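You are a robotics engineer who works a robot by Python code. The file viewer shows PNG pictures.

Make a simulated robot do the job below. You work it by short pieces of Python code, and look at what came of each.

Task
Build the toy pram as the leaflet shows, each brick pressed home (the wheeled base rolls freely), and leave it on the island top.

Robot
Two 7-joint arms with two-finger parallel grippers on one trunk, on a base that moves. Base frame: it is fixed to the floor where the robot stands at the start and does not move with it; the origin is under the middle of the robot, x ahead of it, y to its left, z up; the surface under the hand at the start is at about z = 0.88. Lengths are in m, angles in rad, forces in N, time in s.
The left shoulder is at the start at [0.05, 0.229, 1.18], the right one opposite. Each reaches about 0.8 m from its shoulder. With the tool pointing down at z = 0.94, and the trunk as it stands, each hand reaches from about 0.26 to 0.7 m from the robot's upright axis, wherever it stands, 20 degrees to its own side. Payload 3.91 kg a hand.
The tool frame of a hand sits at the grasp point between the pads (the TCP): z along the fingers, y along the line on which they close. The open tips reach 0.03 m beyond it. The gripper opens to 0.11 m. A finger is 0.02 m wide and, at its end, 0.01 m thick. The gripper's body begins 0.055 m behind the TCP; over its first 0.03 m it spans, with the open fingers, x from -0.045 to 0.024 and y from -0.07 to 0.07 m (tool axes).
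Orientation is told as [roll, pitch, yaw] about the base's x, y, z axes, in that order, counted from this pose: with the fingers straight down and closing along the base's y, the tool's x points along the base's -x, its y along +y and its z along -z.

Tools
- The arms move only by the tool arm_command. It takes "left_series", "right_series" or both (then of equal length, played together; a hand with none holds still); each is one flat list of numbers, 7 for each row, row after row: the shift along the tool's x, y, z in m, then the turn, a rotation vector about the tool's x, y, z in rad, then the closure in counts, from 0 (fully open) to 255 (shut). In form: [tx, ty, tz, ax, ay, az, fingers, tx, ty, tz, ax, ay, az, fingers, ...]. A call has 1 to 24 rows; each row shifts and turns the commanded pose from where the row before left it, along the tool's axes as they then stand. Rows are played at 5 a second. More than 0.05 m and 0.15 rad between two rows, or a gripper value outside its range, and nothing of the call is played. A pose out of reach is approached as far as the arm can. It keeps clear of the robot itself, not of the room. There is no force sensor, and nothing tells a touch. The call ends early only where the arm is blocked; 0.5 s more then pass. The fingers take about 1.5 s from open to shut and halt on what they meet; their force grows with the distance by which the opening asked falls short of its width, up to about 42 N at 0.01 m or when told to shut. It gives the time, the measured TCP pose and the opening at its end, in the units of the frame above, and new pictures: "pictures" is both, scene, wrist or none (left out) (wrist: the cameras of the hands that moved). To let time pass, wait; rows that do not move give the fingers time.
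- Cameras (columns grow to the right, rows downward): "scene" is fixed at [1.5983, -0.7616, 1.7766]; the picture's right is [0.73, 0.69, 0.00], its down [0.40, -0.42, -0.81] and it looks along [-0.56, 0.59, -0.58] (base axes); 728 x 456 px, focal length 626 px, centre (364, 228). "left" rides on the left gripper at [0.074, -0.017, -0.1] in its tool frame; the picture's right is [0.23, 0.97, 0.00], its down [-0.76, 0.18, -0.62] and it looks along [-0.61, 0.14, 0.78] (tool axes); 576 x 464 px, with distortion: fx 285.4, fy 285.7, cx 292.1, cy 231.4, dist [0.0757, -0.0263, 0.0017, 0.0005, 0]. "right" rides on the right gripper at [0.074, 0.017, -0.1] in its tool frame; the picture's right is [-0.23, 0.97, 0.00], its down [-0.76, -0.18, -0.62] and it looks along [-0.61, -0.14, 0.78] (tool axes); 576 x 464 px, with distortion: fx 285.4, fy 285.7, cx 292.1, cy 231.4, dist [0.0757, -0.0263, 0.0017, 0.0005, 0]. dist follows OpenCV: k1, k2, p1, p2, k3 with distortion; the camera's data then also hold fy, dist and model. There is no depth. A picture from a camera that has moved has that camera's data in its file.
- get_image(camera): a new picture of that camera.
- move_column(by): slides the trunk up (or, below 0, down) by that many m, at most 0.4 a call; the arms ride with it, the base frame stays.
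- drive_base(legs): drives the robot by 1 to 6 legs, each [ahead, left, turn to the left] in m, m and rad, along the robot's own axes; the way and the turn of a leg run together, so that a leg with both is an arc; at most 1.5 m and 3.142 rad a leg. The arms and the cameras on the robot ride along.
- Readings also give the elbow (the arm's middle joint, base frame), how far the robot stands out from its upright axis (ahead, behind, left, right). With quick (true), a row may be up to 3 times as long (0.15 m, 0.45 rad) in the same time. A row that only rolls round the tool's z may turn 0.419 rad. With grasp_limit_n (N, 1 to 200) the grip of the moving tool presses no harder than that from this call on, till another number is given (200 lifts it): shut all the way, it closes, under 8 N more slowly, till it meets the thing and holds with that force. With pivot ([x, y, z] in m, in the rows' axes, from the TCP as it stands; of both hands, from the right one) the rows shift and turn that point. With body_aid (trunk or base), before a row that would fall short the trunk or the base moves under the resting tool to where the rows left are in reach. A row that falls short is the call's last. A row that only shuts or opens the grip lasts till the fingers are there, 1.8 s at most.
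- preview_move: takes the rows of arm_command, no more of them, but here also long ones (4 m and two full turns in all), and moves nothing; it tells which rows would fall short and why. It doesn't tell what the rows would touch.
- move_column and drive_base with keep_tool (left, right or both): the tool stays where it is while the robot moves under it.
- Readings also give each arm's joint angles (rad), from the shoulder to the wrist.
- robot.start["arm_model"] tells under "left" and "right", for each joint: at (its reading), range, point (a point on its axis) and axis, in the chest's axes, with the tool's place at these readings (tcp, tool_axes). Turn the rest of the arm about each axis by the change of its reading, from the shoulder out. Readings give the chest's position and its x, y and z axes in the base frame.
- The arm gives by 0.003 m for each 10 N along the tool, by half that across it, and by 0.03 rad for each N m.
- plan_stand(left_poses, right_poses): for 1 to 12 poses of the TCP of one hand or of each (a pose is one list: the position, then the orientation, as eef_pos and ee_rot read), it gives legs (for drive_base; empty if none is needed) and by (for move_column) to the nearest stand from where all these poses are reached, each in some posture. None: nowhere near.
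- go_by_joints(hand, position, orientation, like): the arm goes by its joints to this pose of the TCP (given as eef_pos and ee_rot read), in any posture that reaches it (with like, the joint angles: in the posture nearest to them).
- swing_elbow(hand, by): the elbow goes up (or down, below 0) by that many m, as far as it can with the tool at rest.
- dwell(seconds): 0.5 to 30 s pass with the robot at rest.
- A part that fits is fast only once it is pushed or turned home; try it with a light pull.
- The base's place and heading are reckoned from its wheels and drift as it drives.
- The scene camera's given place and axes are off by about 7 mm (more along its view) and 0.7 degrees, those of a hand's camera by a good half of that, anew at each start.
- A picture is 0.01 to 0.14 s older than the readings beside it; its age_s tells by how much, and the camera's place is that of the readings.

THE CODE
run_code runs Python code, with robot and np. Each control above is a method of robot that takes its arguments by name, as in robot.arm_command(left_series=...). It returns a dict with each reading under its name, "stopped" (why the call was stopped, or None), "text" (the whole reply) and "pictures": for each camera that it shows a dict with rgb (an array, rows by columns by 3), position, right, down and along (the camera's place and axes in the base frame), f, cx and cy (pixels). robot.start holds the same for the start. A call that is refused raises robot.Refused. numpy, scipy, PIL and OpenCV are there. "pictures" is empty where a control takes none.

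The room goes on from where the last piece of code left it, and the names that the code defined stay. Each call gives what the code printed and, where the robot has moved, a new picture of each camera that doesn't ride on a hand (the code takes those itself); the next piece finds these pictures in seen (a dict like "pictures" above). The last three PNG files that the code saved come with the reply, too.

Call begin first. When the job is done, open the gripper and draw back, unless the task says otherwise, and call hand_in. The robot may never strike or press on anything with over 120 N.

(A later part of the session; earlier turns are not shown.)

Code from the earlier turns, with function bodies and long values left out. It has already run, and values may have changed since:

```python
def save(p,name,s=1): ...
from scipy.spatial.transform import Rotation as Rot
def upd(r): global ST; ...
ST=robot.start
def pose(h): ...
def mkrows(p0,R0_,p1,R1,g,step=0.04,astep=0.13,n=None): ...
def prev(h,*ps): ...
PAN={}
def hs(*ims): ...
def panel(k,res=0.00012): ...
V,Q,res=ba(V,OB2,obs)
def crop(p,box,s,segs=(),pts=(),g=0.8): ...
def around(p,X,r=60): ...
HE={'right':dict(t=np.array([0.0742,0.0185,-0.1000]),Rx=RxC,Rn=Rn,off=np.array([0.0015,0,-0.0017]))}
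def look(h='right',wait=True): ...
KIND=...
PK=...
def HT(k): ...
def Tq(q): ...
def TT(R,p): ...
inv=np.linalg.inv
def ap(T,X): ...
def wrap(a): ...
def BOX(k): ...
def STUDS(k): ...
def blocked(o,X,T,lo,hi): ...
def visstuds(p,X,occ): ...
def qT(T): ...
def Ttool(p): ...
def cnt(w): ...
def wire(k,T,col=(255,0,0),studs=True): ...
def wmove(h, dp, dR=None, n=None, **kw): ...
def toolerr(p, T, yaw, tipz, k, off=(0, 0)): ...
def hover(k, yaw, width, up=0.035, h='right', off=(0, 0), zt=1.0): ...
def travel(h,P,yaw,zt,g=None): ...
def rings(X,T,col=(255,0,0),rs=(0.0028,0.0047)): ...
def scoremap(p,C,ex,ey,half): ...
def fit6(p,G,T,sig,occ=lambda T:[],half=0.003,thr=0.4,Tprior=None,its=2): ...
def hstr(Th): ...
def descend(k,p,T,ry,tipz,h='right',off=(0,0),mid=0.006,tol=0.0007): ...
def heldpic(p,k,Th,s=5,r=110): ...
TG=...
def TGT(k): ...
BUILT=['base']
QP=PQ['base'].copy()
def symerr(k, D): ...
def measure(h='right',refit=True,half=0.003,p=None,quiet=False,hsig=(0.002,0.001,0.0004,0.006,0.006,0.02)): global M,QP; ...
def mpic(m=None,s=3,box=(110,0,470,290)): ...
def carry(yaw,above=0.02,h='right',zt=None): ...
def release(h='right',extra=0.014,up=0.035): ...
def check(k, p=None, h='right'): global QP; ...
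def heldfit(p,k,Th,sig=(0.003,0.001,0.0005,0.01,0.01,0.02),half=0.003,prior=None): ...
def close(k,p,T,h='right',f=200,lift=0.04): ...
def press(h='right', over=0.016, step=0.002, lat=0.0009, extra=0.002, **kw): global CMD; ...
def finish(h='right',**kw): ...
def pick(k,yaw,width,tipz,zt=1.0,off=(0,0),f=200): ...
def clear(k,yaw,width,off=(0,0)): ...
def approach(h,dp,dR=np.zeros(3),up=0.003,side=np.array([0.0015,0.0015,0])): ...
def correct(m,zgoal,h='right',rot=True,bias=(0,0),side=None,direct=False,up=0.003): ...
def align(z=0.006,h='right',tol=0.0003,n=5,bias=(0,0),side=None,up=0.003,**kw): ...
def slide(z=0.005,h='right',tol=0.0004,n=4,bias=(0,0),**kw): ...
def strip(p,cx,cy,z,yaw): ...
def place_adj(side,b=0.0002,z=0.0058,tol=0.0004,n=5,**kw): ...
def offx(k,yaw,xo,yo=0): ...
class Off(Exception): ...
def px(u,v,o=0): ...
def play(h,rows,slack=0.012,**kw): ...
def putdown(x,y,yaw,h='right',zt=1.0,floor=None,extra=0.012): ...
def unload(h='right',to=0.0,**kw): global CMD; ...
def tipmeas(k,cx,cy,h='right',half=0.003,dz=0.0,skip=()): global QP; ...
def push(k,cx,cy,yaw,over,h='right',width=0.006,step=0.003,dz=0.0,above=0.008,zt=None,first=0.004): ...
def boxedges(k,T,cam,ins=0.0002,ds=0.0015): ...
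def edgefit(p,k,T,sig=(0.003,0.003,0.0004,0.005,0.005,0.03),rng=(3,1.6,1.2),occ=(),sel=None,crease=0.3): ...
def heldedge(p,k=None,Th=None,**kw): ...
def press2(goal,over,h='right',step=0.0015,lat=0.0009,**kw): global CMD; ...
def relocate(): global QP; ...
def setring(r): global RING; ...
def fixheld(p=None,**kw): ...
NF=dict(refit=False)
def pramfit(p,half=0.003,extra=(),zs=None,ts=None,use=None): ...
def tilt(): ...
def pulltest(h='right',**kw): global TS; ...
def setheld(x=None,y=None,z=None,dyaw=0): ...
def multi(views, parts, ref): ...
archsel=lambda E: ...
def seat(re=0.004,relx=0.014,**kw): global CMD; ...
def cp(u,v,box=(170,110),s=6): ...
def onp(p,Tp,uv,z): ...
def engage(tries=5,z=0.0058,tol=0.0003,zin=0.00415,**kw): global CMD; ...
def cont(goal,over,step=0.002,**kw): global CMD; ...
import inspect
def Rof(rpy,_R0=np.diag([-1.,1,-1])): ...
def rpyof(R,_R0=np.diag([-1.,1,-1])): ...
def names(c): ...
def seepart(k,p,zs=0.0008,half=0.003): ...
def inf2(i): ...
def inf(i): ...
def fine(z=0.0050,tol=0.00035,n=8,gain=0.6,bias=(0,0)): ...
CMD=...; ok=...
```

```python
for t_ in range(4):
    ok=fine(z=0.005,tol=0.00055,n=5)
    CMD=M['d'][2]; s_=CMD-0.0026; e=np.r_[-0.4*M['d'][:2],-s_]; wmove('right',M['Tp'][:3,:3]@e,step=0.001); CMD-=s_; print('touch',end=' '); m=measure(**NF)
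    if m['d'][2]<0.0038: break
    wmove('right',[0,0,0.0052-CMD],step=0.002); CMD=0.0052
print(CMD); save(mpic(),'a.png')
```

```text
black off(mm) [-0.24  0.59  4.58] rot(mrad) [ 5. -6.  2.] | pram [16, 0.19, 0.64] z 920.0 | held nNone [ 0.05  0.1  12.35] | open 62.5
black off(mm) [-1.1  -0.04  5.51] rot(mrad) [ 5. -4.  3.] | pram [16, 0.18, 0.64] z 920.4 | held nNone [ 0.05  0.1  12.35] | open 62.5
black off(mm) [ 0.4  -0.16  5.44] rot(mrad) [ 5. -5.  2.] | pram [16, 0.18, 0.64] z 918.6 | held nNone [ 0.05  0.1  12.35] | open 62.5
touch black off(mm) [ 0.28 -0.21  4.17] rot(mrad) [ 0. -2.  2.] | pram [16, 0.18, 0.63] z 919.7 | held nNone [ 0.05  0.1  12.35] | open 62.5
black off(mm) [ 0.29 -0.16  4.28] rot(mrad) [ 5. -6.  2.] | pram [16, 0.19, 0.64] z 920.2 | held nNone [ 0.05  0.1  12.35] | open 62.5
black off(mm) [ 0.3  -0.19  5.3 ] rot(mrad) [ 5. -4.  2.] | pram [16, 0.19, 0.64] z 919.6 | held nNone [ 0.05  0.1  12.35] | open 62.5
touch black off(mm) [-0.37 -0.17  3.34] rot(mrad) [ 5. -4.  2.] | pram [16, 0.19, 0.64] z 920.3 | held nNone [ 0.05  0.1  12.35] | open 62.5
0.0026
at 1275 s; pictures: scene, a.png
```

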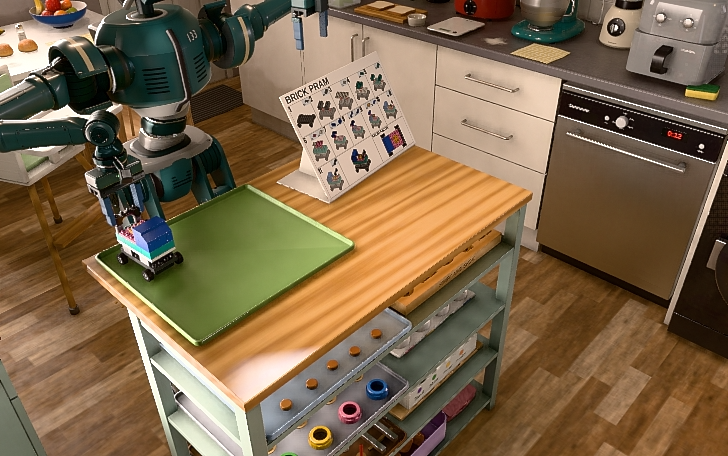

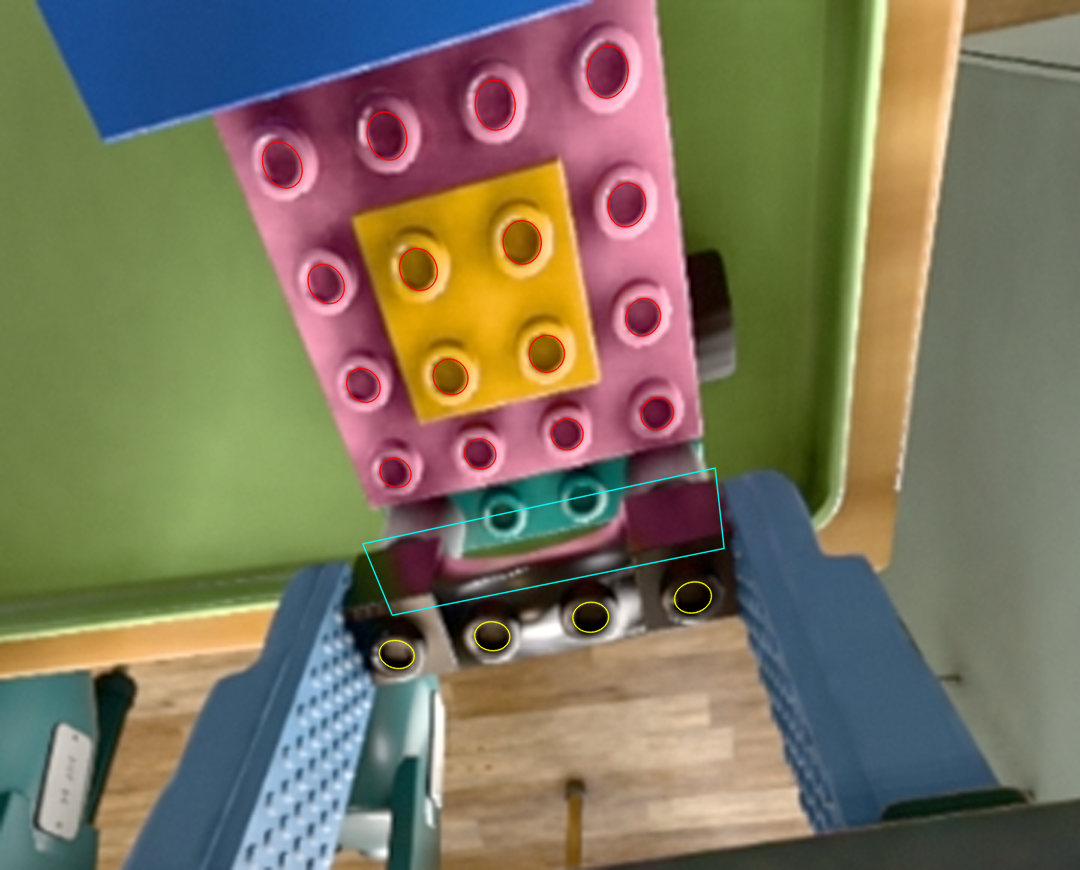

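```python
ok=cont(0.0005,0.0048,step=0.001,**NF); print(ok,CMD)
save(mpic(),'a.png')
```

```text
cmd 1.6 black off(mm) [-0.34 -0.25  3.02] rot(mrad) [ 6. -4.  1.] | pram [16, 0.18, 0.63] z 920.1 | held nNone [ 0.05  0.1  12.35] | open 62.5
cmd 0.6 black off(mm) [-0.33 -0.25  2.6 ] rot(mrad) [ 6. -3.  2.] | pram [16, 0.2, 0.63] z 920.1 | held nNone [ 0.05  0.1  12.35] | open 62.5
cmd -0.4 black off(mm) [-0.36 -0.21  1.4 ] rot(mrad) [ 6. -3.  2.] | pram [16, 0.17, 0.63] z 920.0 | held nNone [ 0.05  0.1  12.35] | open 62.5
cmd -1.4 black off(mm) [-0.37 -0.21  1.08] rot(mrad) [ 6. -4.  2.] | pram [16, 0.17, 0.64] z 920.3 | held nNone [ 0.05  0.1  12.35] | open 62.5
cmd -2.4 black off(mm) [-0.37 -0.2   0.08] rot(mrad) [ 5. -3.  2.] | pram [16, 0.15, 0.64] z 920.0 | held nNone [ 0.05  0.1  12.35] | open 62.5
True -0.0024000000000000002
at 1280 s; pictures: scene, a.png
```

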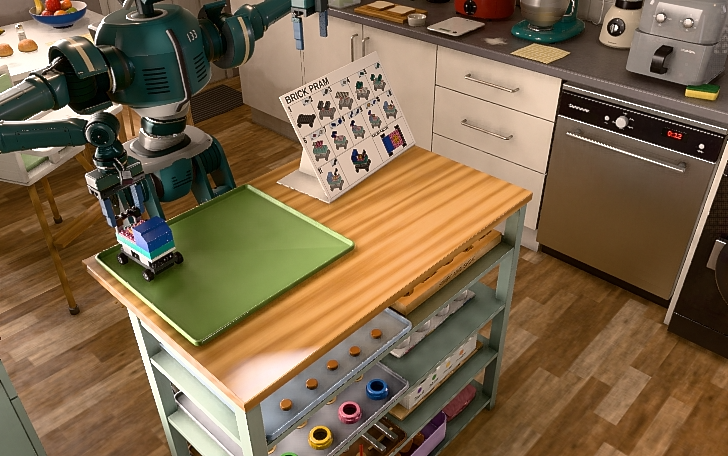

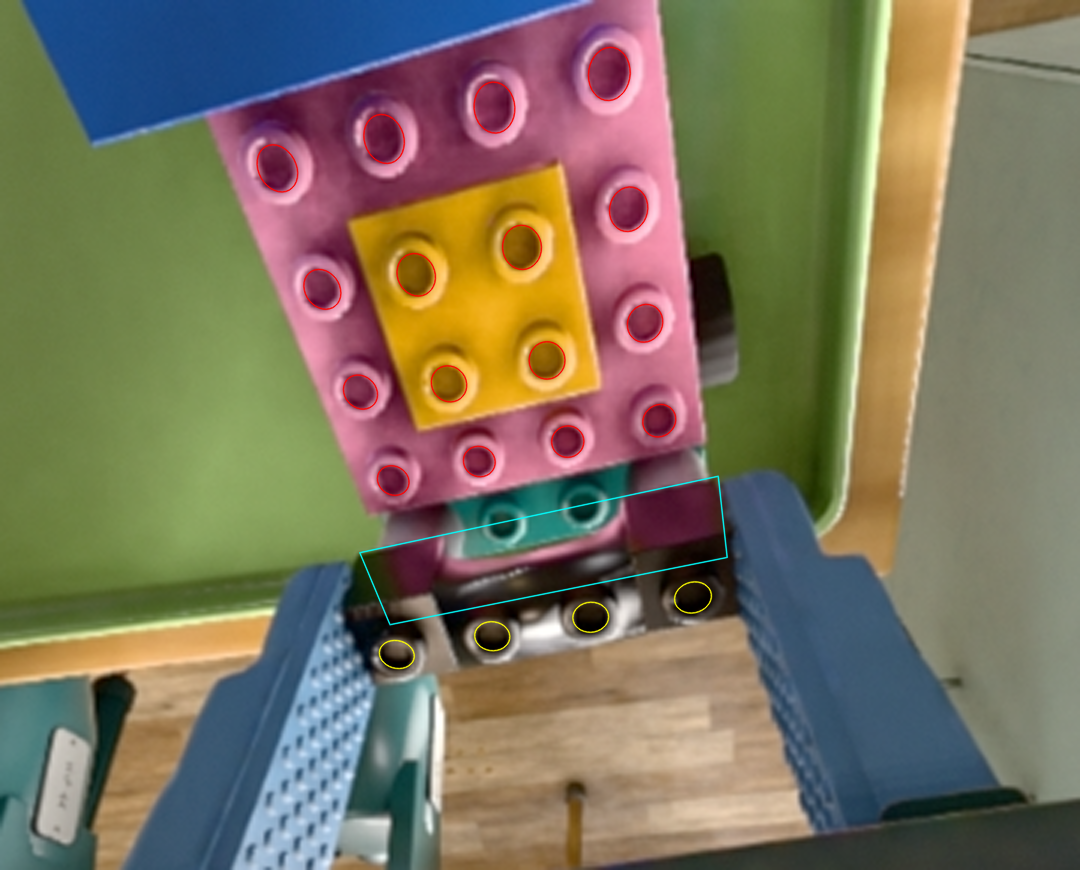

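```python
for j_ in range(2):
    wmove('right',[0,0,-0.001],step=0.001); CMD-=0.001; print('cmd %.1f'%(CMD*1e3),end=' '); m=measure(**NF)
    if m['d'][2]<-0.001 or np.abs(m['rv']).max()>0.03: break
m=unload(**NF)
Te,im=heldedge(m['p'],sel=archsel); save(im,'a.png')
```

```text
cmd -3.4 black off(mm) [-0.35 -0.22 -0.  ] rot(mrad) [ 5. -2.  2.] | pram [16, 0.15, 0.64] z 920.0 | held nNone [ 0.05  0.1  12.35] | open 62.5
cmd -4.4 black off(mm) [-0.35 -0.22 -0.02] rot(mrad) [ 5. -1.  2.] | pram [16, 0.15, 0.64] z 919.7 | held nNone [ 0.05  0.1  12.35] | open 62.5
unloaded black off(mm) [-0.37 -0.26  0.06] rot(mrad) [ 6. -5.  3.] | pram [16, 0.15, 0.64] z 920.3 | held nNone [ 0.05  0.1  12.35] | open 62.5
edges pos [-0.4  -0.31 12.43] turn(z,y,x) [-1.5721 -0.0078 -0.0037] 51 0.32
at 1283 s; pictures: scene, a.png
```

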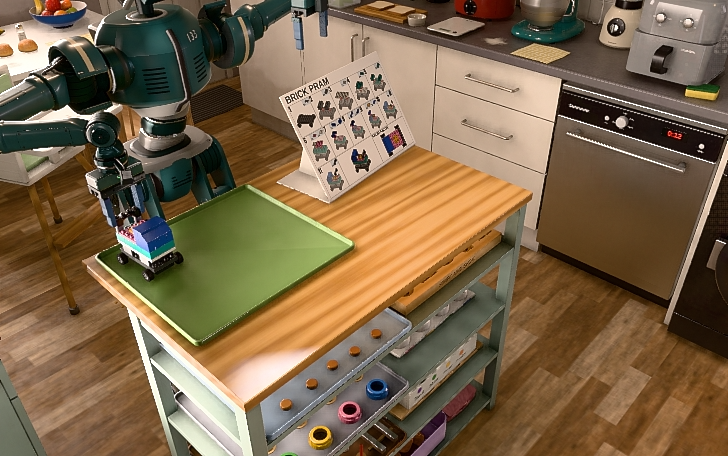

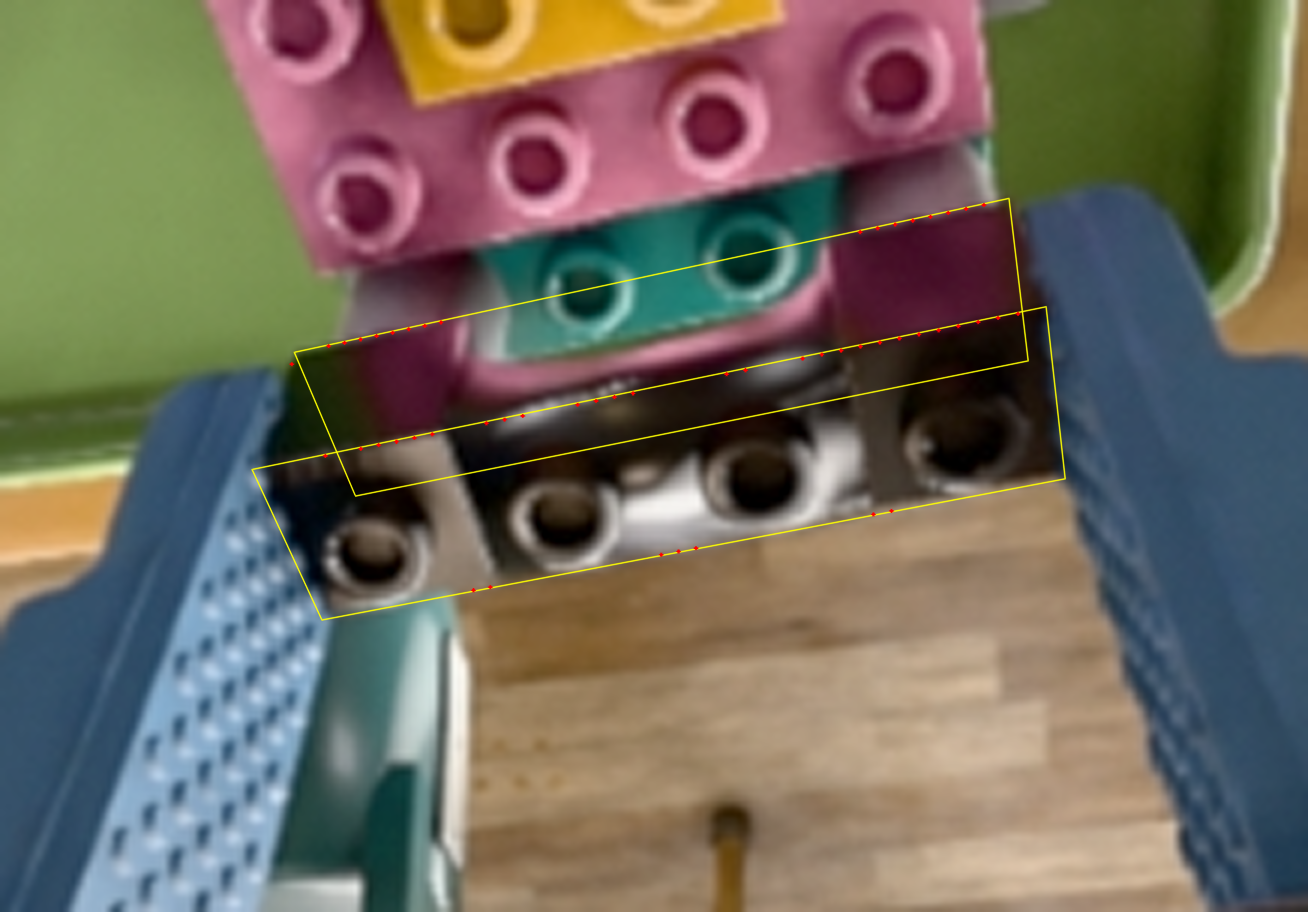

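```python
release('right',extra=0.016,up=0.045); BUILT.append('black')
p=look(); Tp,i=pramfit(p,0.005,use=[b for b in BUILT if b!='black']); print(inf(i),qT(Tp)); QP[[0,1,3]]=qT(Tp)[[0,1,3]]
T,j=edgefit(p,'black',Tp@TGT('black'),sig=(0.002,0.002,0.002,0.01,0.01,0.02),sel=archsel)
D=inv(Tp)@T; print(((D[:3,3]-TGT('black')[:3,3])*1e3).round(2),(Rot.from_matrix(D[:3,:3]@TGT('black')[:3,:3].T).as_rotvec()*1e3).round(0),inf(j))
save(crop(p,(110,0,470,290),3,wire('black',Tp@TGT('black'))),'b.png')
print(TG); print({k:PK[k] for k in TG}); print(KIND)
```

```text
{'n': 16, 'rms': 0.15, 's': 0.64} [ 0.4515 -0.2691  0.9195 -3.0623]
[ 0.23 -0.83 -1.1 ] [ 3. -5.  4.] {'n': 96, 'rms': 0.3}
{'base': (0, 0, 0, 0), 'grey1': (-32, 0, 19.2, 1.5707963267948966), 'grey2': (32, 0, 19.2, 1.5707963267948966), 'white1': (-32, 0, 25.6, 0), 'white2': (32, 0, 25.6, 0), 'teal2': (0, 16, 44.8, 0), 'teal1': (48, 0, 44.8, 1.5707963267948966), 'teal4': (0, -16, 44.8, 0), 'teal3': (-48, 0, 44.8, 1.5707963267948966), 'pink': (16, 0, 51.2, 0), 'w22': (-32, 0, 51.2, 0), 'b13a': (-40, -24, 64, 0), 'b13b': (-40, 24, 64, 0), 'b12': (-56, 0, 64, 1.5707963267948966), 'barch': (-24, 0, 83.2, 1.5707963267948966), 'slope': (-40, 0, 83.2, -1.5707963267948966), 'yel': (16, 0, 57.6, 0), 'tile': (-32, 0, 89.6, 1.5707963267948966), 'rnd1': (56, 24, 64, 0), 'rnd2': (56, -24, 64, 0), 'black': (56, 0, 83.2, 1.5707963267948966)}
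{'base': 'base', 'grey1': 'b24', 'grey2': 'b24', 'white1': 'p44', 'white2': 'p44', 'teal2': 'b24', 'teal1': 'b24', 'teal4': 'b24', 'teal3': 'b24', 'pink': 'p44', 'w22': 'p22', 'b13a': 'b13', 'b13b': 'b13', 'b12': 'b12', 'barch': 'arch', 'slope': 'slope', 'yel': 'p22', 'tile': 'tile', 'rnd1': 'rnd', 'rnd2': 'rnd', 'black': 'arch'}
{'b24': (4, 2, 0.0192), 'p44': (4, 4, 0.0064), 'p22': (2, 2, 0.0064), 'b13': (3, 1, 0.0192), 'b12': (2, 1, 0.0192), 'arch': (4, 1, 0.0192), 'slope': (4, 1, 0.0192), 'rnd': (1, 1, 0.0192), 'base': (8, 4, 0.032), 'tile': (4, 2, 0.0064)}
at 1286 s; pictures: scene, b.png
```

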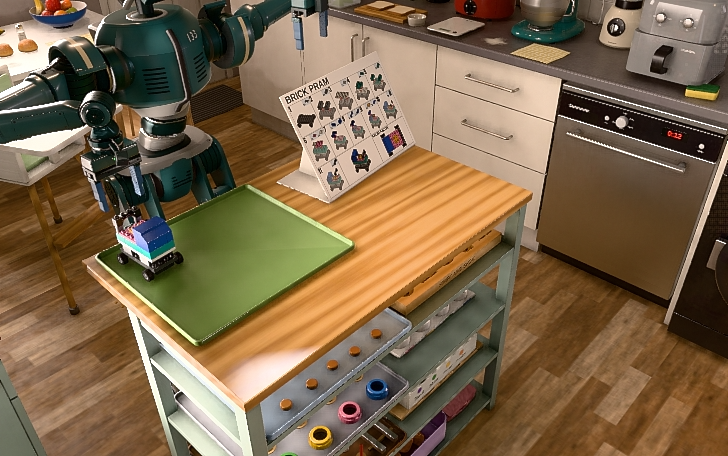

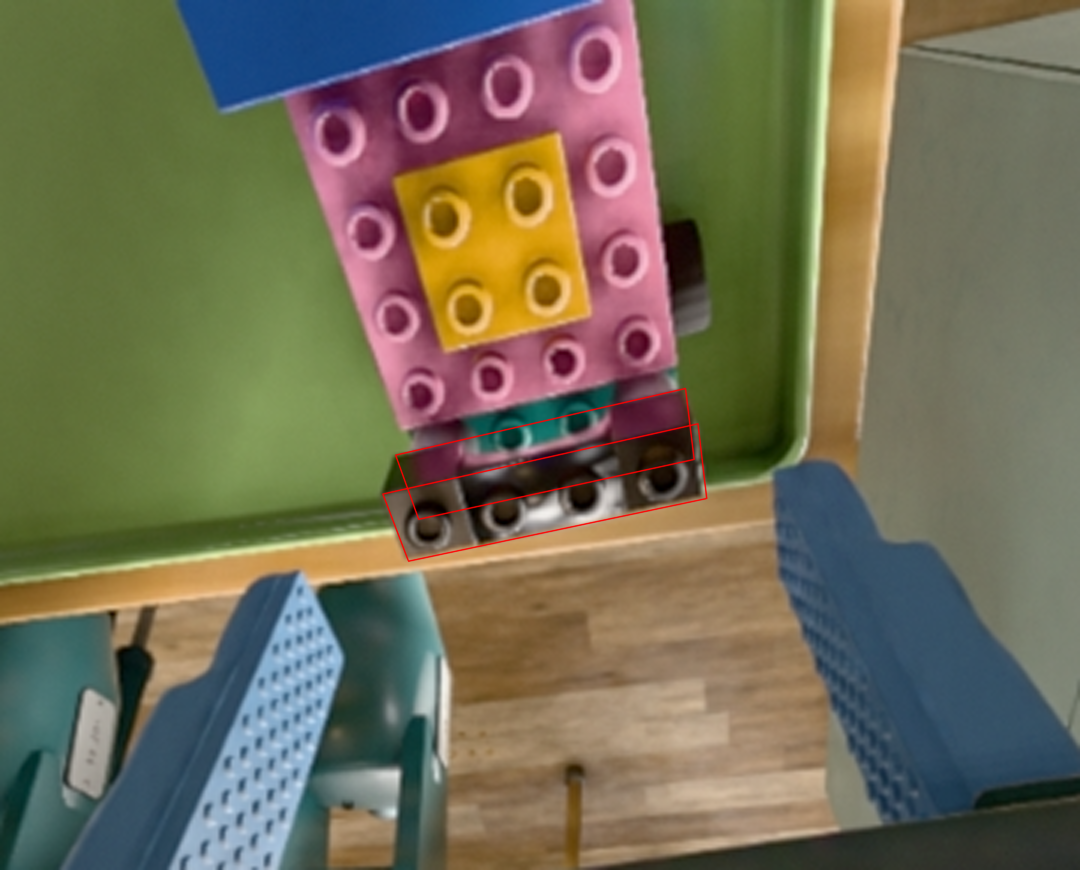

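```python
def viewpose(c,yaw,d=0.22,tilt=0.61,el=0.35):
    Rv=Rof([0,0,yaw]); xh=Rv[:,0]
    ax=np.cross([0,0,1.],xh); Rt=Rot.from_rotvec(ax*tilt).as_matrix()@Rv
    cam=np.array(c)+d*(xh*np.cos(el)+np.array([0,0,1.])*np.sin(el))
    return cam-Rt@np.array([0.074,0.0,-0.1]),Rt
def goview(P,Rt,yaw,zt=1.09):
    travel('right',[P[0],P[1],zt],yaw,zt,g=0)
    a,Ra=pose('right'); a=a+HE['right']['off']; b=np.array([P[0],P[1],zt])
    play('right',mkrows(a,Ra,b,Rt,0,0.02,0.1)+mkrows(b,Rt,P,Rt,0,0.02,0.1)); return look()
def leaveview(yaw,zt=1.09):
    a,Ra=pose('right'); b=np.array([a[0],a[1],zt]); play('right',mkrows(a,Ra,b,Ra,0,0.02,0.1)+mkrows(b,Ra,b,Rof([0,0,yaw]),0,0.02,0.1))
cc=np.array([QP[0],QP[1],0.955])
for yw in(-1.49,-2.4):
    Pv,Rv=viewpose(cc,yw); print(Pv,Rv[:,2],Rv[:,0])
    a_=pose('right')[0]
    prev('right',([a_[0],a_[1],1.09],[0,0,-3.07]),([Pv[0],Pv[1],1.09],[0,0,yw]),([Pv[0],Pv[1],1.09],Rv),(Pv,Rv))
```

```text
[ 0.4443 -0.1807  0.9909] [ 0.0462 -0.571  -0.8196] [-0.0662  0.817  -0.5729]
every row is in reach
[ 0.5169 -0.2092  0.9909] [-0.4224 -0.387  -0.8196] [ 0.6044  0.5536 -0.5729]
every row is in reach
at 1286 s; pictures: scene
```

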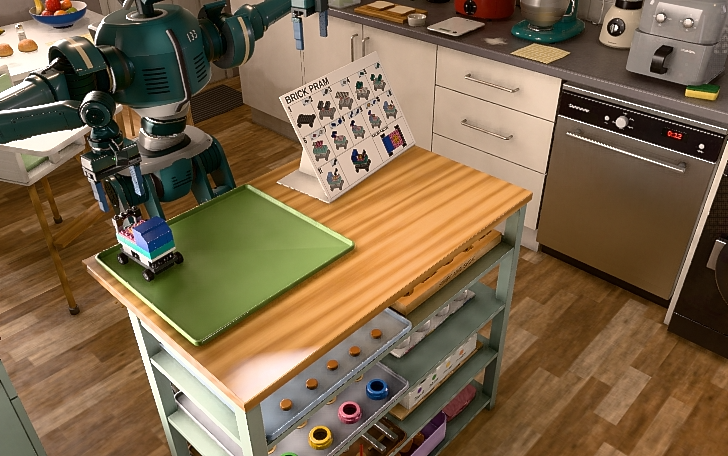

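```python
Pv,Rv=viewpose(cc,-1.49,d=0.225)
pS=goview(Pv,Rv,-1.49)
save(pS['rgb'],'a.png')
save(crop(pS,around(pS,cc,125),5,[]),'b.png')
```

```text
at 1292 s; pictures: scene, a.png, b.png
```

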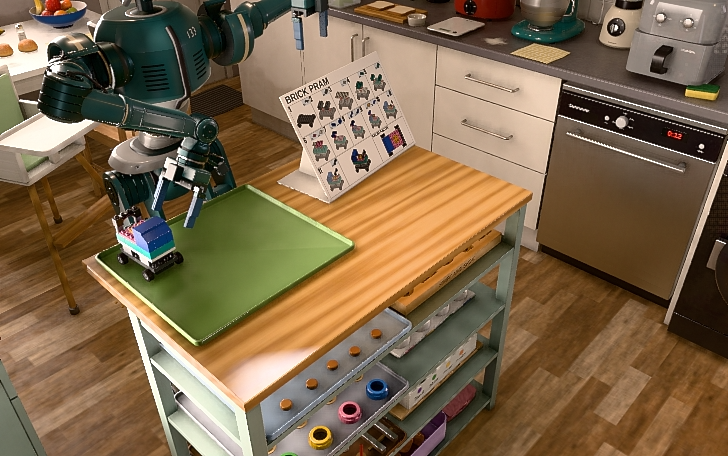

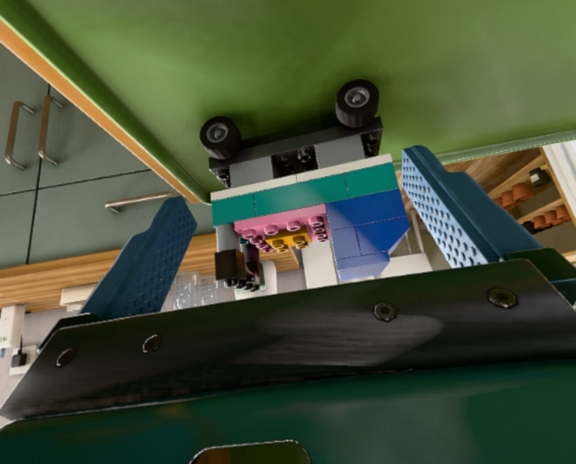

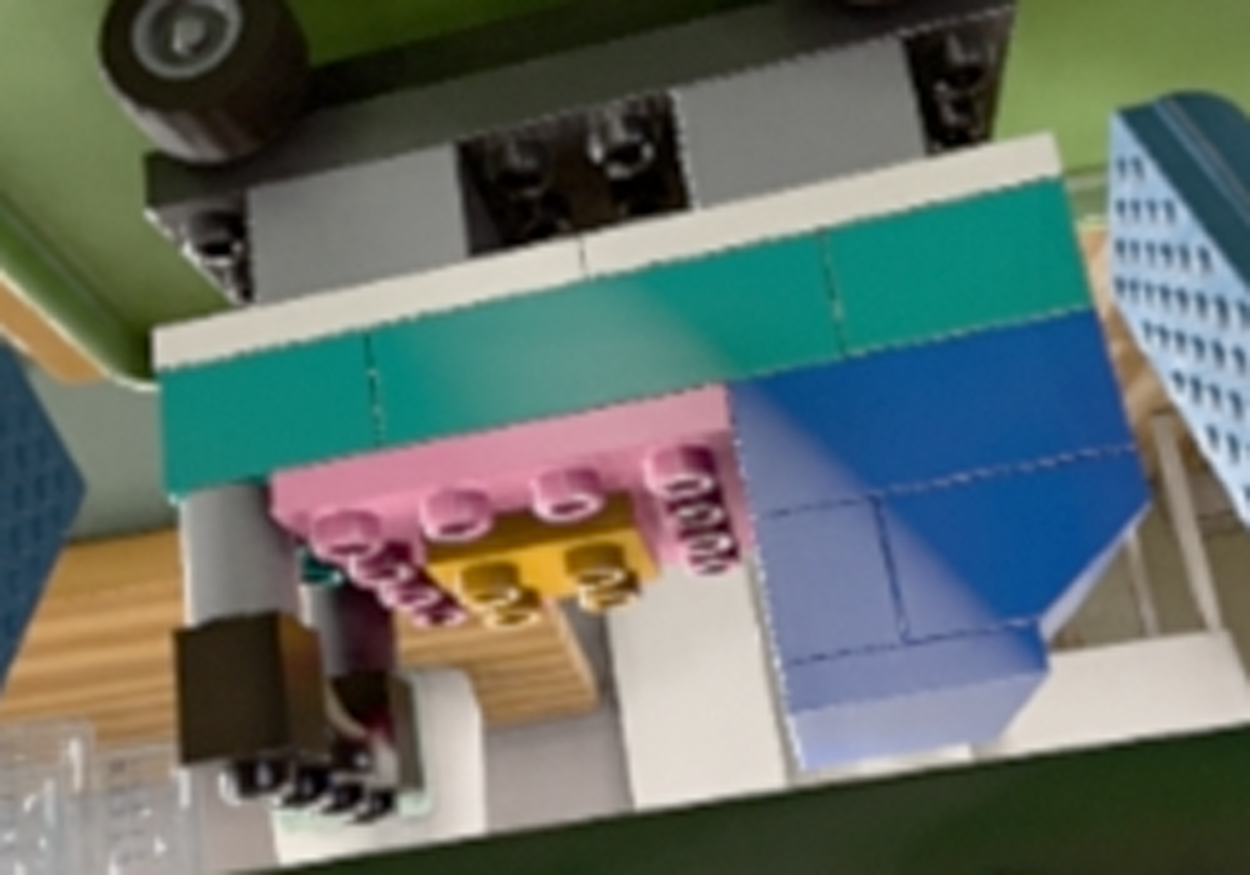

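```python
save(np.ascontiguousarray(np.array(crop(pS,(180,60,430,300),4,[]))[::-1,::-1]),'a.png')
leaveview(-1.49)
Pv,Rv=viewpose(cc,-2.95,d=0.265); print(Pv)
t_=prev('right',([Pv[0],Pv[1],1.09],[0,0,-2.95]),([Pv[0],Pv[1],1.09],Rv),(Pv,Rv))
if 'every row is in reach' in t_:
    pH=goview(Pv,Rv,-2.95)
    save(np.ascontiguousarray(np.array(crop(pH,(180,60,430,300),4,[]))[::-1,::-1]),'b.png')
print(type(PAN),type(V)); 
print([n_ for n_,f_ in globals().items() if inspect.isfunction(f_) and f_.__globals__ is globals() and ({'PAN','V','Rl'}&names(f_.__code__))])
import os; print(os.listdir('.'))
```

```text
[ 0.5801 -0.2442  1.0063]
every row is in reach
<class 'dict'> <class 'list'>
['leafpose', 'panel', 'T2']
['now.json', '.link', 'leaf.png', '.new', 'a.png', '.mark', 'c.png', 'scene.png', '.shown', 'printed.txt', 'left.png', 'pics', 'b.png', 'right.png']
at 1302 s; pictures: scene, a.png, b.png
```

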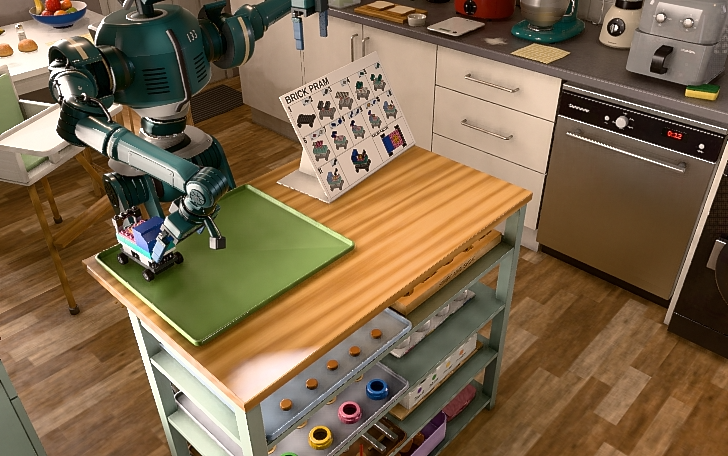

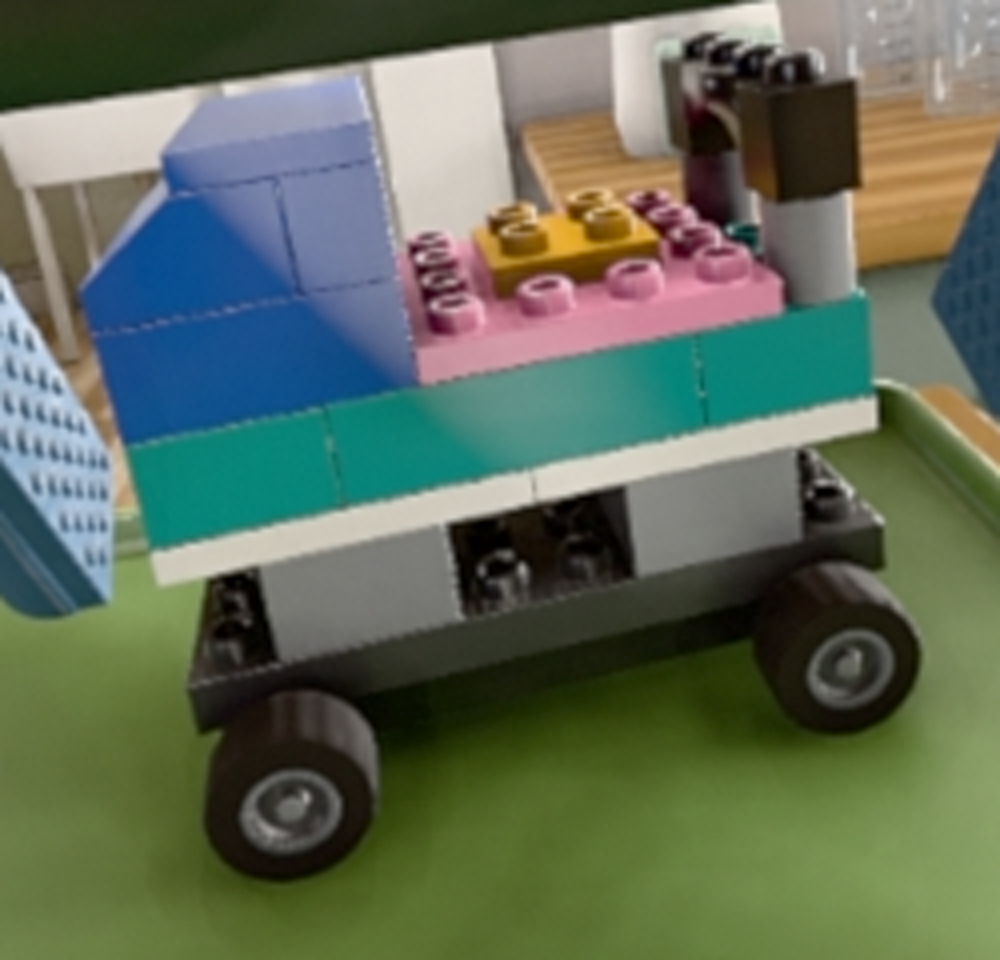

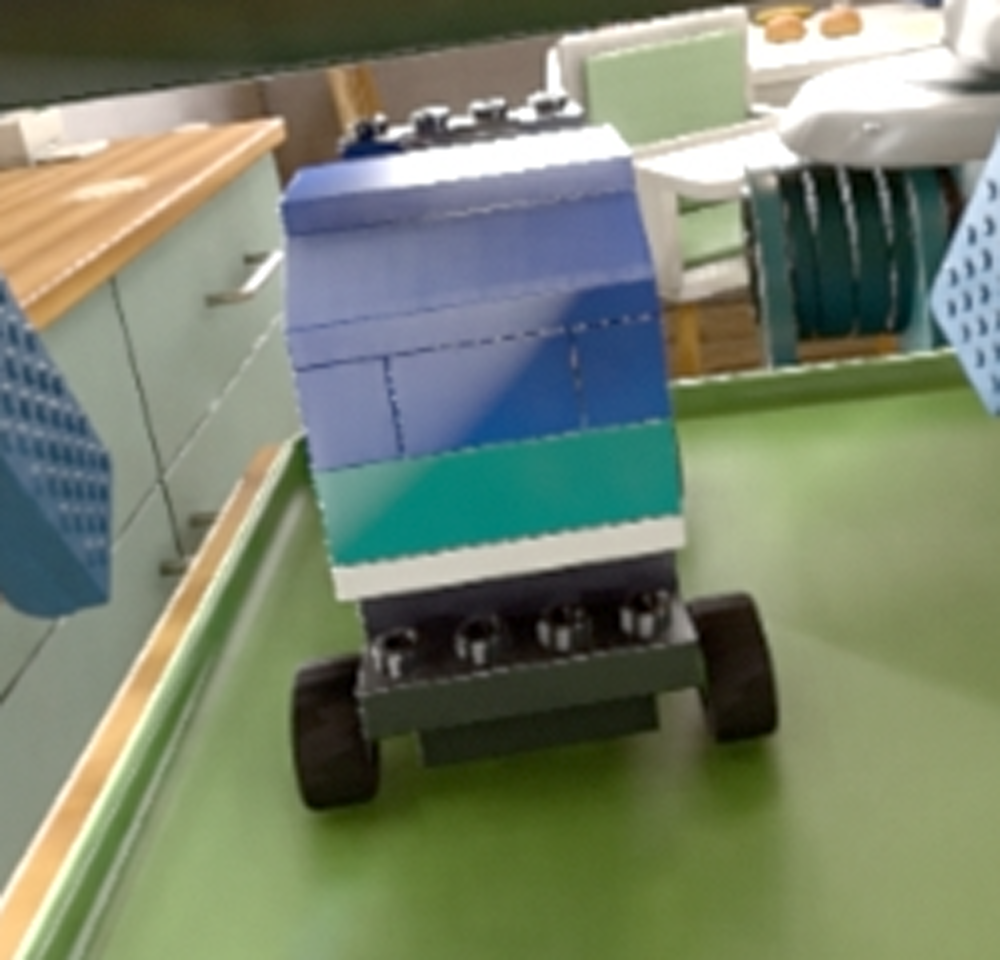

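```python
leaveview(-2.95)
print(PAN.keys(), len(V))
from PIL import Image
im_=Image.open('leaf.png'); print(im_.size); im_.save('a.png')
```

```text
dict_keys([1, 2, 3, 4, 5, 10, 9, 8, 7, 6, 11, 12, 13]) 15
(1020, 1050)
at 1305 s; pictures: scene, a.png
```

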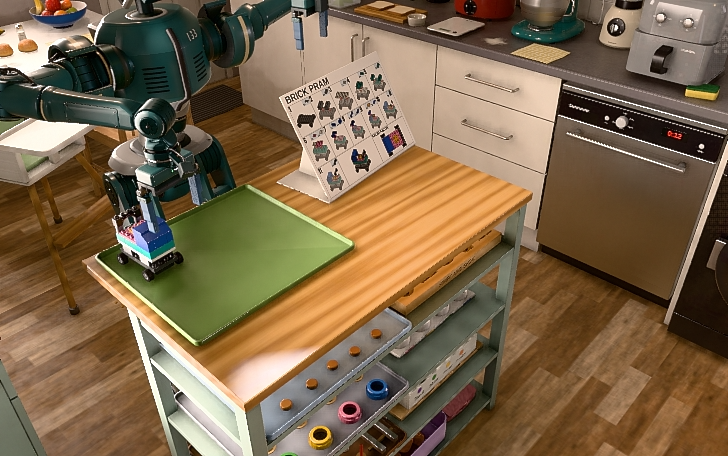

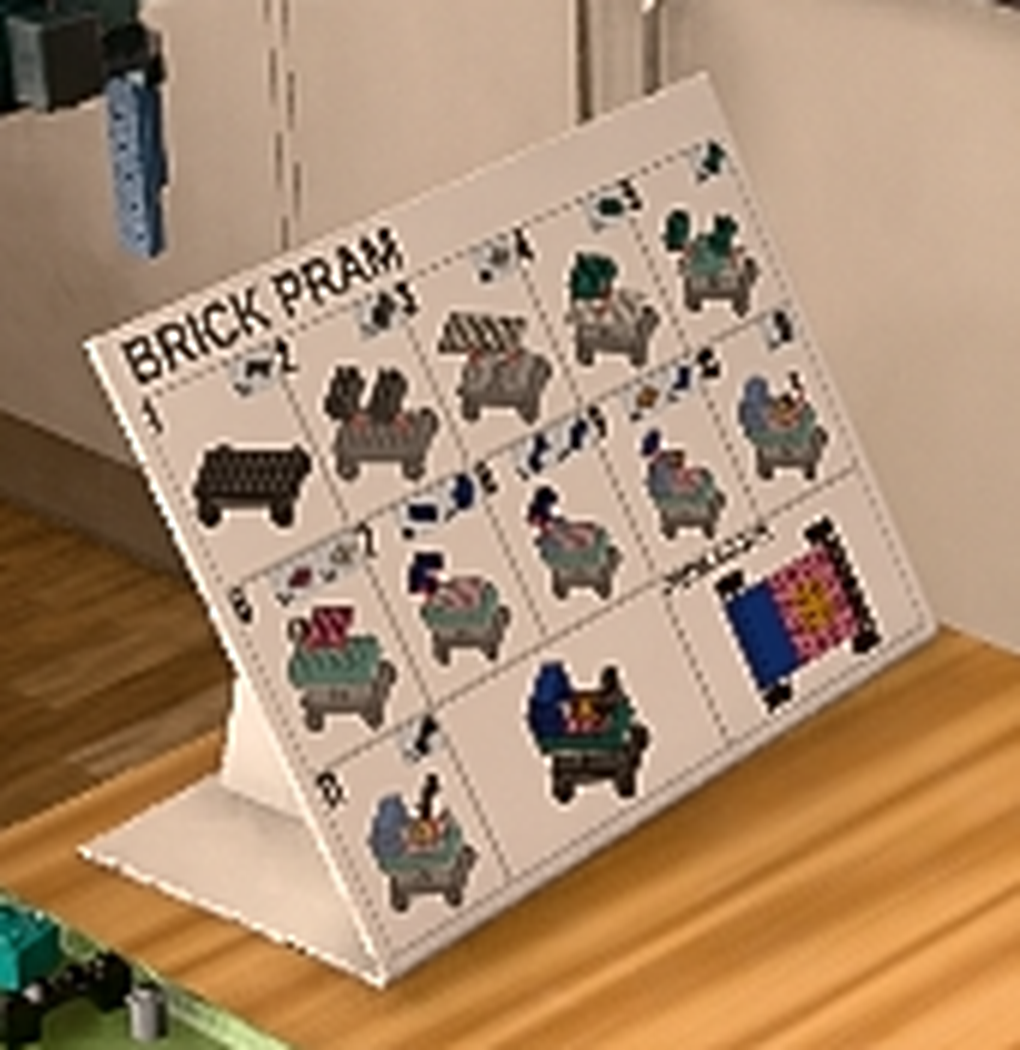

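```python
save(hs(panel(12),panel(13)) if True else None,'a.png')
```

```text
at 1305 s; pictures: a.png
```

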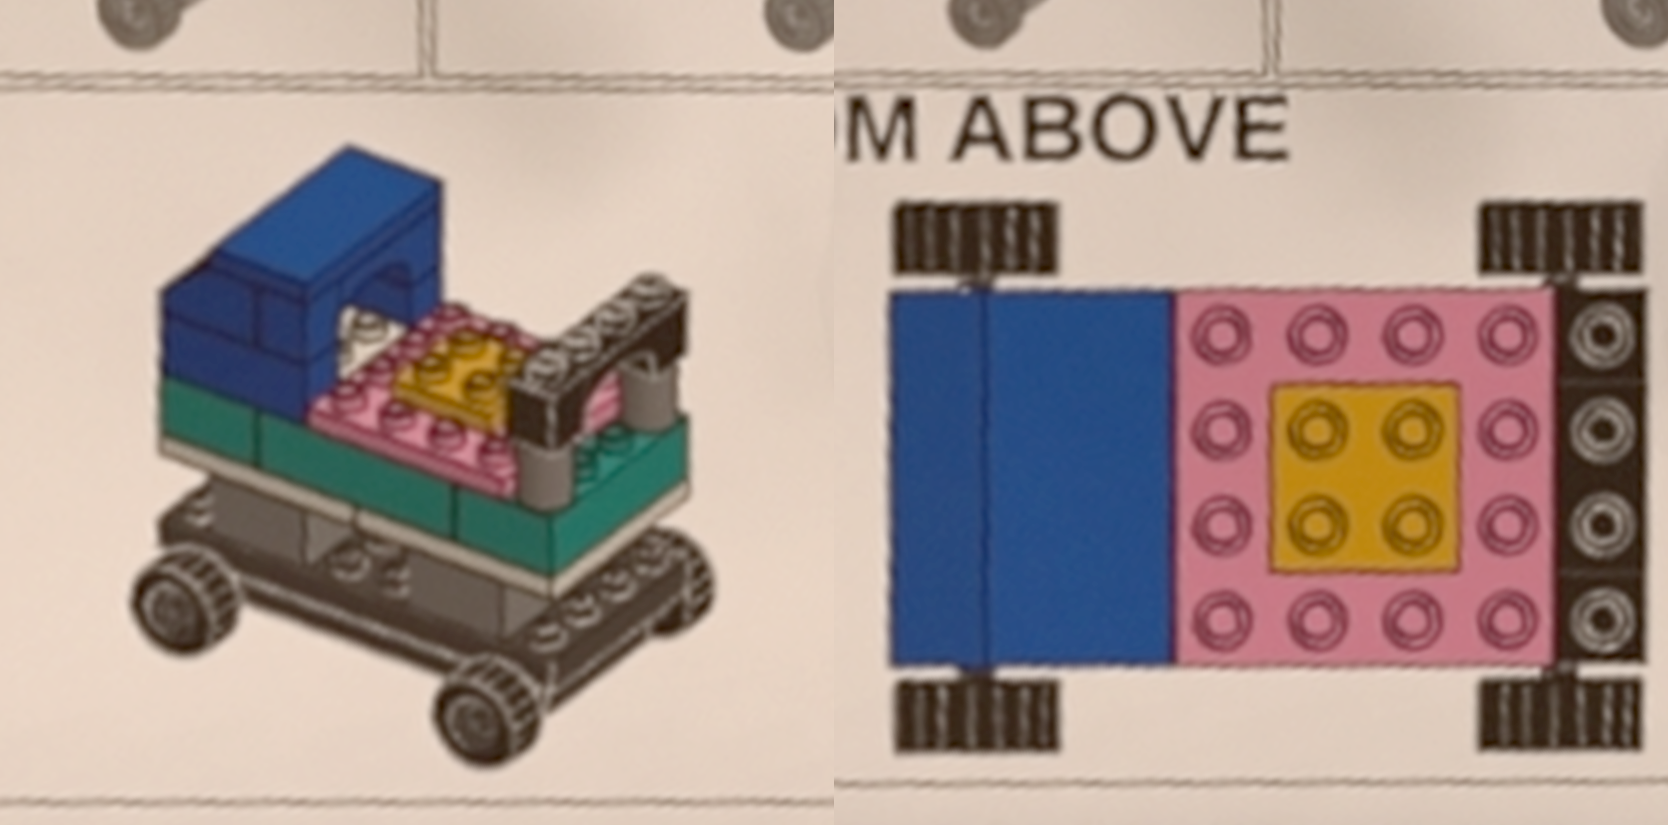

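```python
ps_=robot.get_image(camera='scene')['pictures']['scene']
def ray_z(u,v,z):
    d_=np.array(ps_['along'])+np.array(ps_['right'])*(u-ps_['cx'])/ps_['f']+np.array(ps_['down'])*(v-ps_['cy'])/ps_['f']
    o_=np.array(ps_['position']); return (o_+d_*(z-o_[2])/d_[2]).round(3)
for nm,u_,v_,z_ in[('cab floor',245,122,0),('cab floor2',290,140,0),('dishw floor',540,258,0),('island far left',531,194,0.88),('island far right',246,402,0.88),('leaf bottom near',330,203,0.88),('leaf bottom far',415,146,0.88),('tray corner',353,246,0.895),('counter edge',400,32,0.9)]: print(nm,ray_z(u_,v_,z_))
r_=robot.plan_stand(right_poses=[[0.452,-0.269,0.966,0,0,-3.06],[0.452,-0.269,1.09,0,0,-3.06],[0.72,0.21,0.96,0,0,-3.06],[0.72,0.21,1.10,0,0,-3.06]])
print(r_['text']); print(ST['text'])
```

```text
cab floor [-1.478  1.387  0.   ]
cab floor2 [-1.079  1.421  0.   ]
dishw floor [ 0.635  1.437 -0.   ]
island far left [0.951 0.577 0.88 ]
island far right [ 0.947 -0.376  0.88 ]
leaf bottom near [0.591 0.177 0.88 ]
leaf bottom far [0.552 0.574 0.88 ]
tray corner [0.779 0.07  0.895]
counter edge [-0.135  1.304  0.9  ]
legs: [[0.075, 0.3, 0.0], [0.0, 0.0, 0.262]]
by: 0.0
time: 1304.9
left_eef_pos: [0.3385, 0.3678, 1.2474]
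left_ee_rot: [-0.001, 0.002, 0.27]
left_opening: 0.11
left_joint angles: [2.941, 1.358, -2.227, 2.162, -0.951, 1.998, -2.019]
left_elbow: [0.1466, 0.5588, 1.3028]
right_eef_pos: [0.5784, -0.2455, 1.0896]
right_ee_rot: [-0.002, -0.001, -2.946]
right_opening: 0.1102
right_joint angles: [1.974, 0.819, -1.993, 1.55, -1.292, 1.459, 0.461]
right_elbow: [0.332, -0.4128, 1.3068]
right joints allow a turn about the tool's z of: [2.618, -3.491]
trunk travel left (down, up): [-0.445, 0.058]
robot x, y, heading: [0.0696, 0.03, -0.004]
stands out: [0.61, 0.295, 0.596, 0.514]
chest position: [0.0717, 0.031, 1.2263]
chest axes: [[1.0, -0.0011, -0.0001], [0.0011, 1.0, 0.0], [0.0001, 0.0, 1.0]]
at 1305 s; pictures: scene
```

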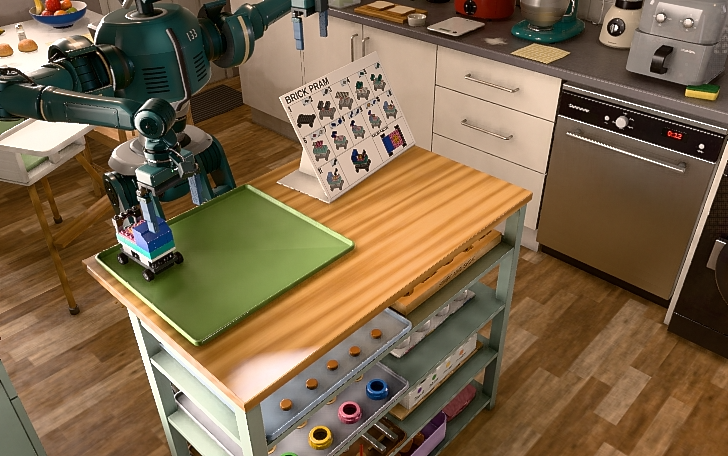

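```python
r_=upd(robot.drive_base(legs=[[0.04,0.24,0.0]])); print(r_['stopped']); print(ST['text'])
a_=pose('right')[0]
prev('right',([0.452,-0.269,1.10],[0,0,-3.06]),([0.452,-0.269,0.966],[0,0,-3.06]),([0.452,-0.269,1.04],[0,0,-3.06]),([0.58,-0.12,1.04],[0,0,-3.06]),([0.71,0.03,1.04],[0,0,-3.06]),([0.715,0.21,1.04],[0,0,-3.06]),([0.715,0.21,0.96],[0,0,-3.06]),([0.715,0.21,1.09],[0,0,-3.06]))
```

```text
None
time: 1307.7
left_eef_pos: [0.3779, 0.6067, 1.2479]
left_ee_rot: [-0.001, 0.002, 0.271]
left_opening: 0.11
left_joint angles: [2.941, 1.358, -2.227, 2.162, -0.951, 1.998, -2.019]
left_elbow: [0.1893, 0.7961, 1.3005]
right_eef_pos: [0.6187, -0.0048, 1.09]
right_ee_rot: [-0.003, 0.001, -2.944]
right_opening: 0.1102
right_joint angles: [1.976, 0.82, -1.993, 1.552, -1.292, 1.459, 0.461]
right_elbow: [0.3696, -0.1768, 1.3068]
trunk travel left (down, up): [-0.446, 0.057]
robot x, y, heading: [0.1073, 0.2705, 0.002]
stands out: [0.609, 0.295, 0.596, 0.515]
chest position: [0.1113, 0.269, 1.2262]
chest axes: [[1.0, 0.0009, 0.0003], [-0.0009, 1.0, 0.0003], [-0.0003, -0.0003, 1.0]]
every row is in reach
at 1308 s; pictures: scene
```

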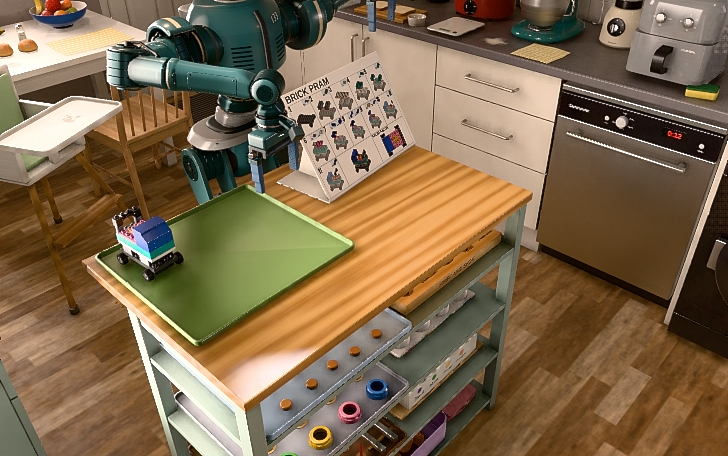

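```python
LEAF=np.array([[0.585+(0.42-0.585)*s_-0.04*t_,0.165+0.41*t_,0.88+0.26*s_] for s_ in np.linspace(0,1,14) for t_ in np.linspace(0,1,21)])
def armgap():
    P,R=pose('right'); el=np.array(ST['right_elbow']); sh=np.array(ST['chest position'] if 'chest position' in ST else [0.111,0.269,1.226])*[1,1,0]+[0.05,-0.229,1.18]
    wr=P-R[:,2]*0.27; out=[]
    for a,b in((sh,el),(el,wr),(wr,P)):
        S=a+np.linspace(0,1,30)[:,None]*(b-a); out.append(np.linalg.norm(S[:,None]-LEAF[None],axis=2).min())
    return np.round(out,3),el
print(armgap())
for P_ in([0.69,0.02,1.06],[0.715,0.11,1.05],[0.715,0.16,1.04],[0.715,0.21,1.04],[0.715,0.21,1.0],[0.715,0.21,0.965]):
    travel('right',P_,-3.06,P_[2]); g_,el_=armgap(); print(P_,g_,el_)
    if g_.min()<0.115: break
p=look(); save(p['rgb'],'a.png')
```

```text
(array([0.282, 0.326, 0.221]), array([ 0.3696, -0.1768,  1.3068]))
[0.69, 0.02, 1.06] [0.254 0.297 0.235] [ 0.4242 -0.1114  1.2848]
[0.715, 0.11, 1.05] [0.218 0.248 0.208] [ 0.4554 -0.0446  1.2795]
[0.715, 0.16, 1.04] [0.192 0.215 0.196] [ 0.4654 -0.006   1.268 ]
[0.715, 0.21, 1.04] [0.166 0.183 0.197] [0.4674 0.0364 1.2623]
[0.715, 0.21, 1.0] [0.153 0.166 0.177] [0.4672 0.0414 1.2422]
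[0.715, 0.21, 0.965] [0.145 0.157 0.158] [0.4715 0.0431 1.2271]
at 1315 s; pictures: scene, a.png
```

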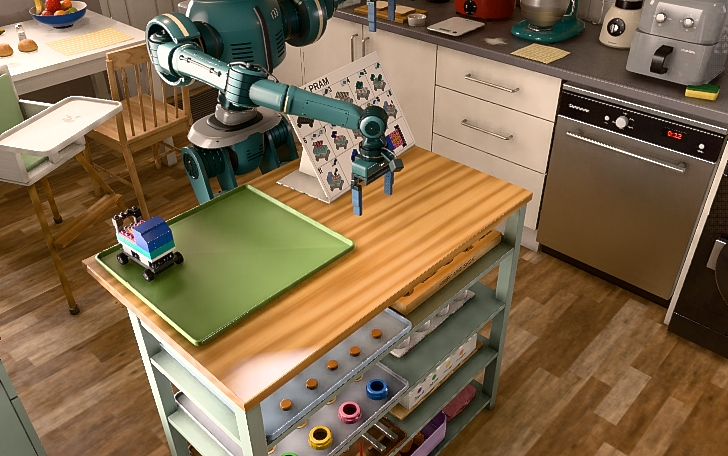

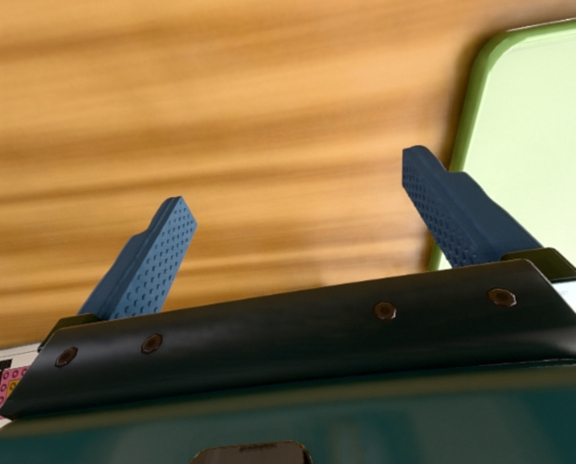

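```python
travel('right',[0.70,0.02,1.07],-3.06,1.07)
travel('right',[0.41,-0.272,1.075],-3.06,1.09,g=cnt(0.088))
p=look(); Tp,i=pramfit(p,0.008); print(inf(i),qT(Tp),QP)
if i['n']>=10: QP[[0,1,3]]=qT(Tp)[[0,1,3]]
save(crop(p,(110,0,470,290),3,wire('pink',Tp@TGT('pink'))+wire('tile',Tp@TGT('tile'))+wire('black',Tp@TGT('black'))),'a.png')
```

```text
{'n': 19, 'rms': 0.27, 's': 0.63} [ 0.4526 -0.2667  0.9203 -3.0589] [ 0.4515 -0.2691  0.9201 -3.0623]
at 1322 s; pictures: scene, a.png
```

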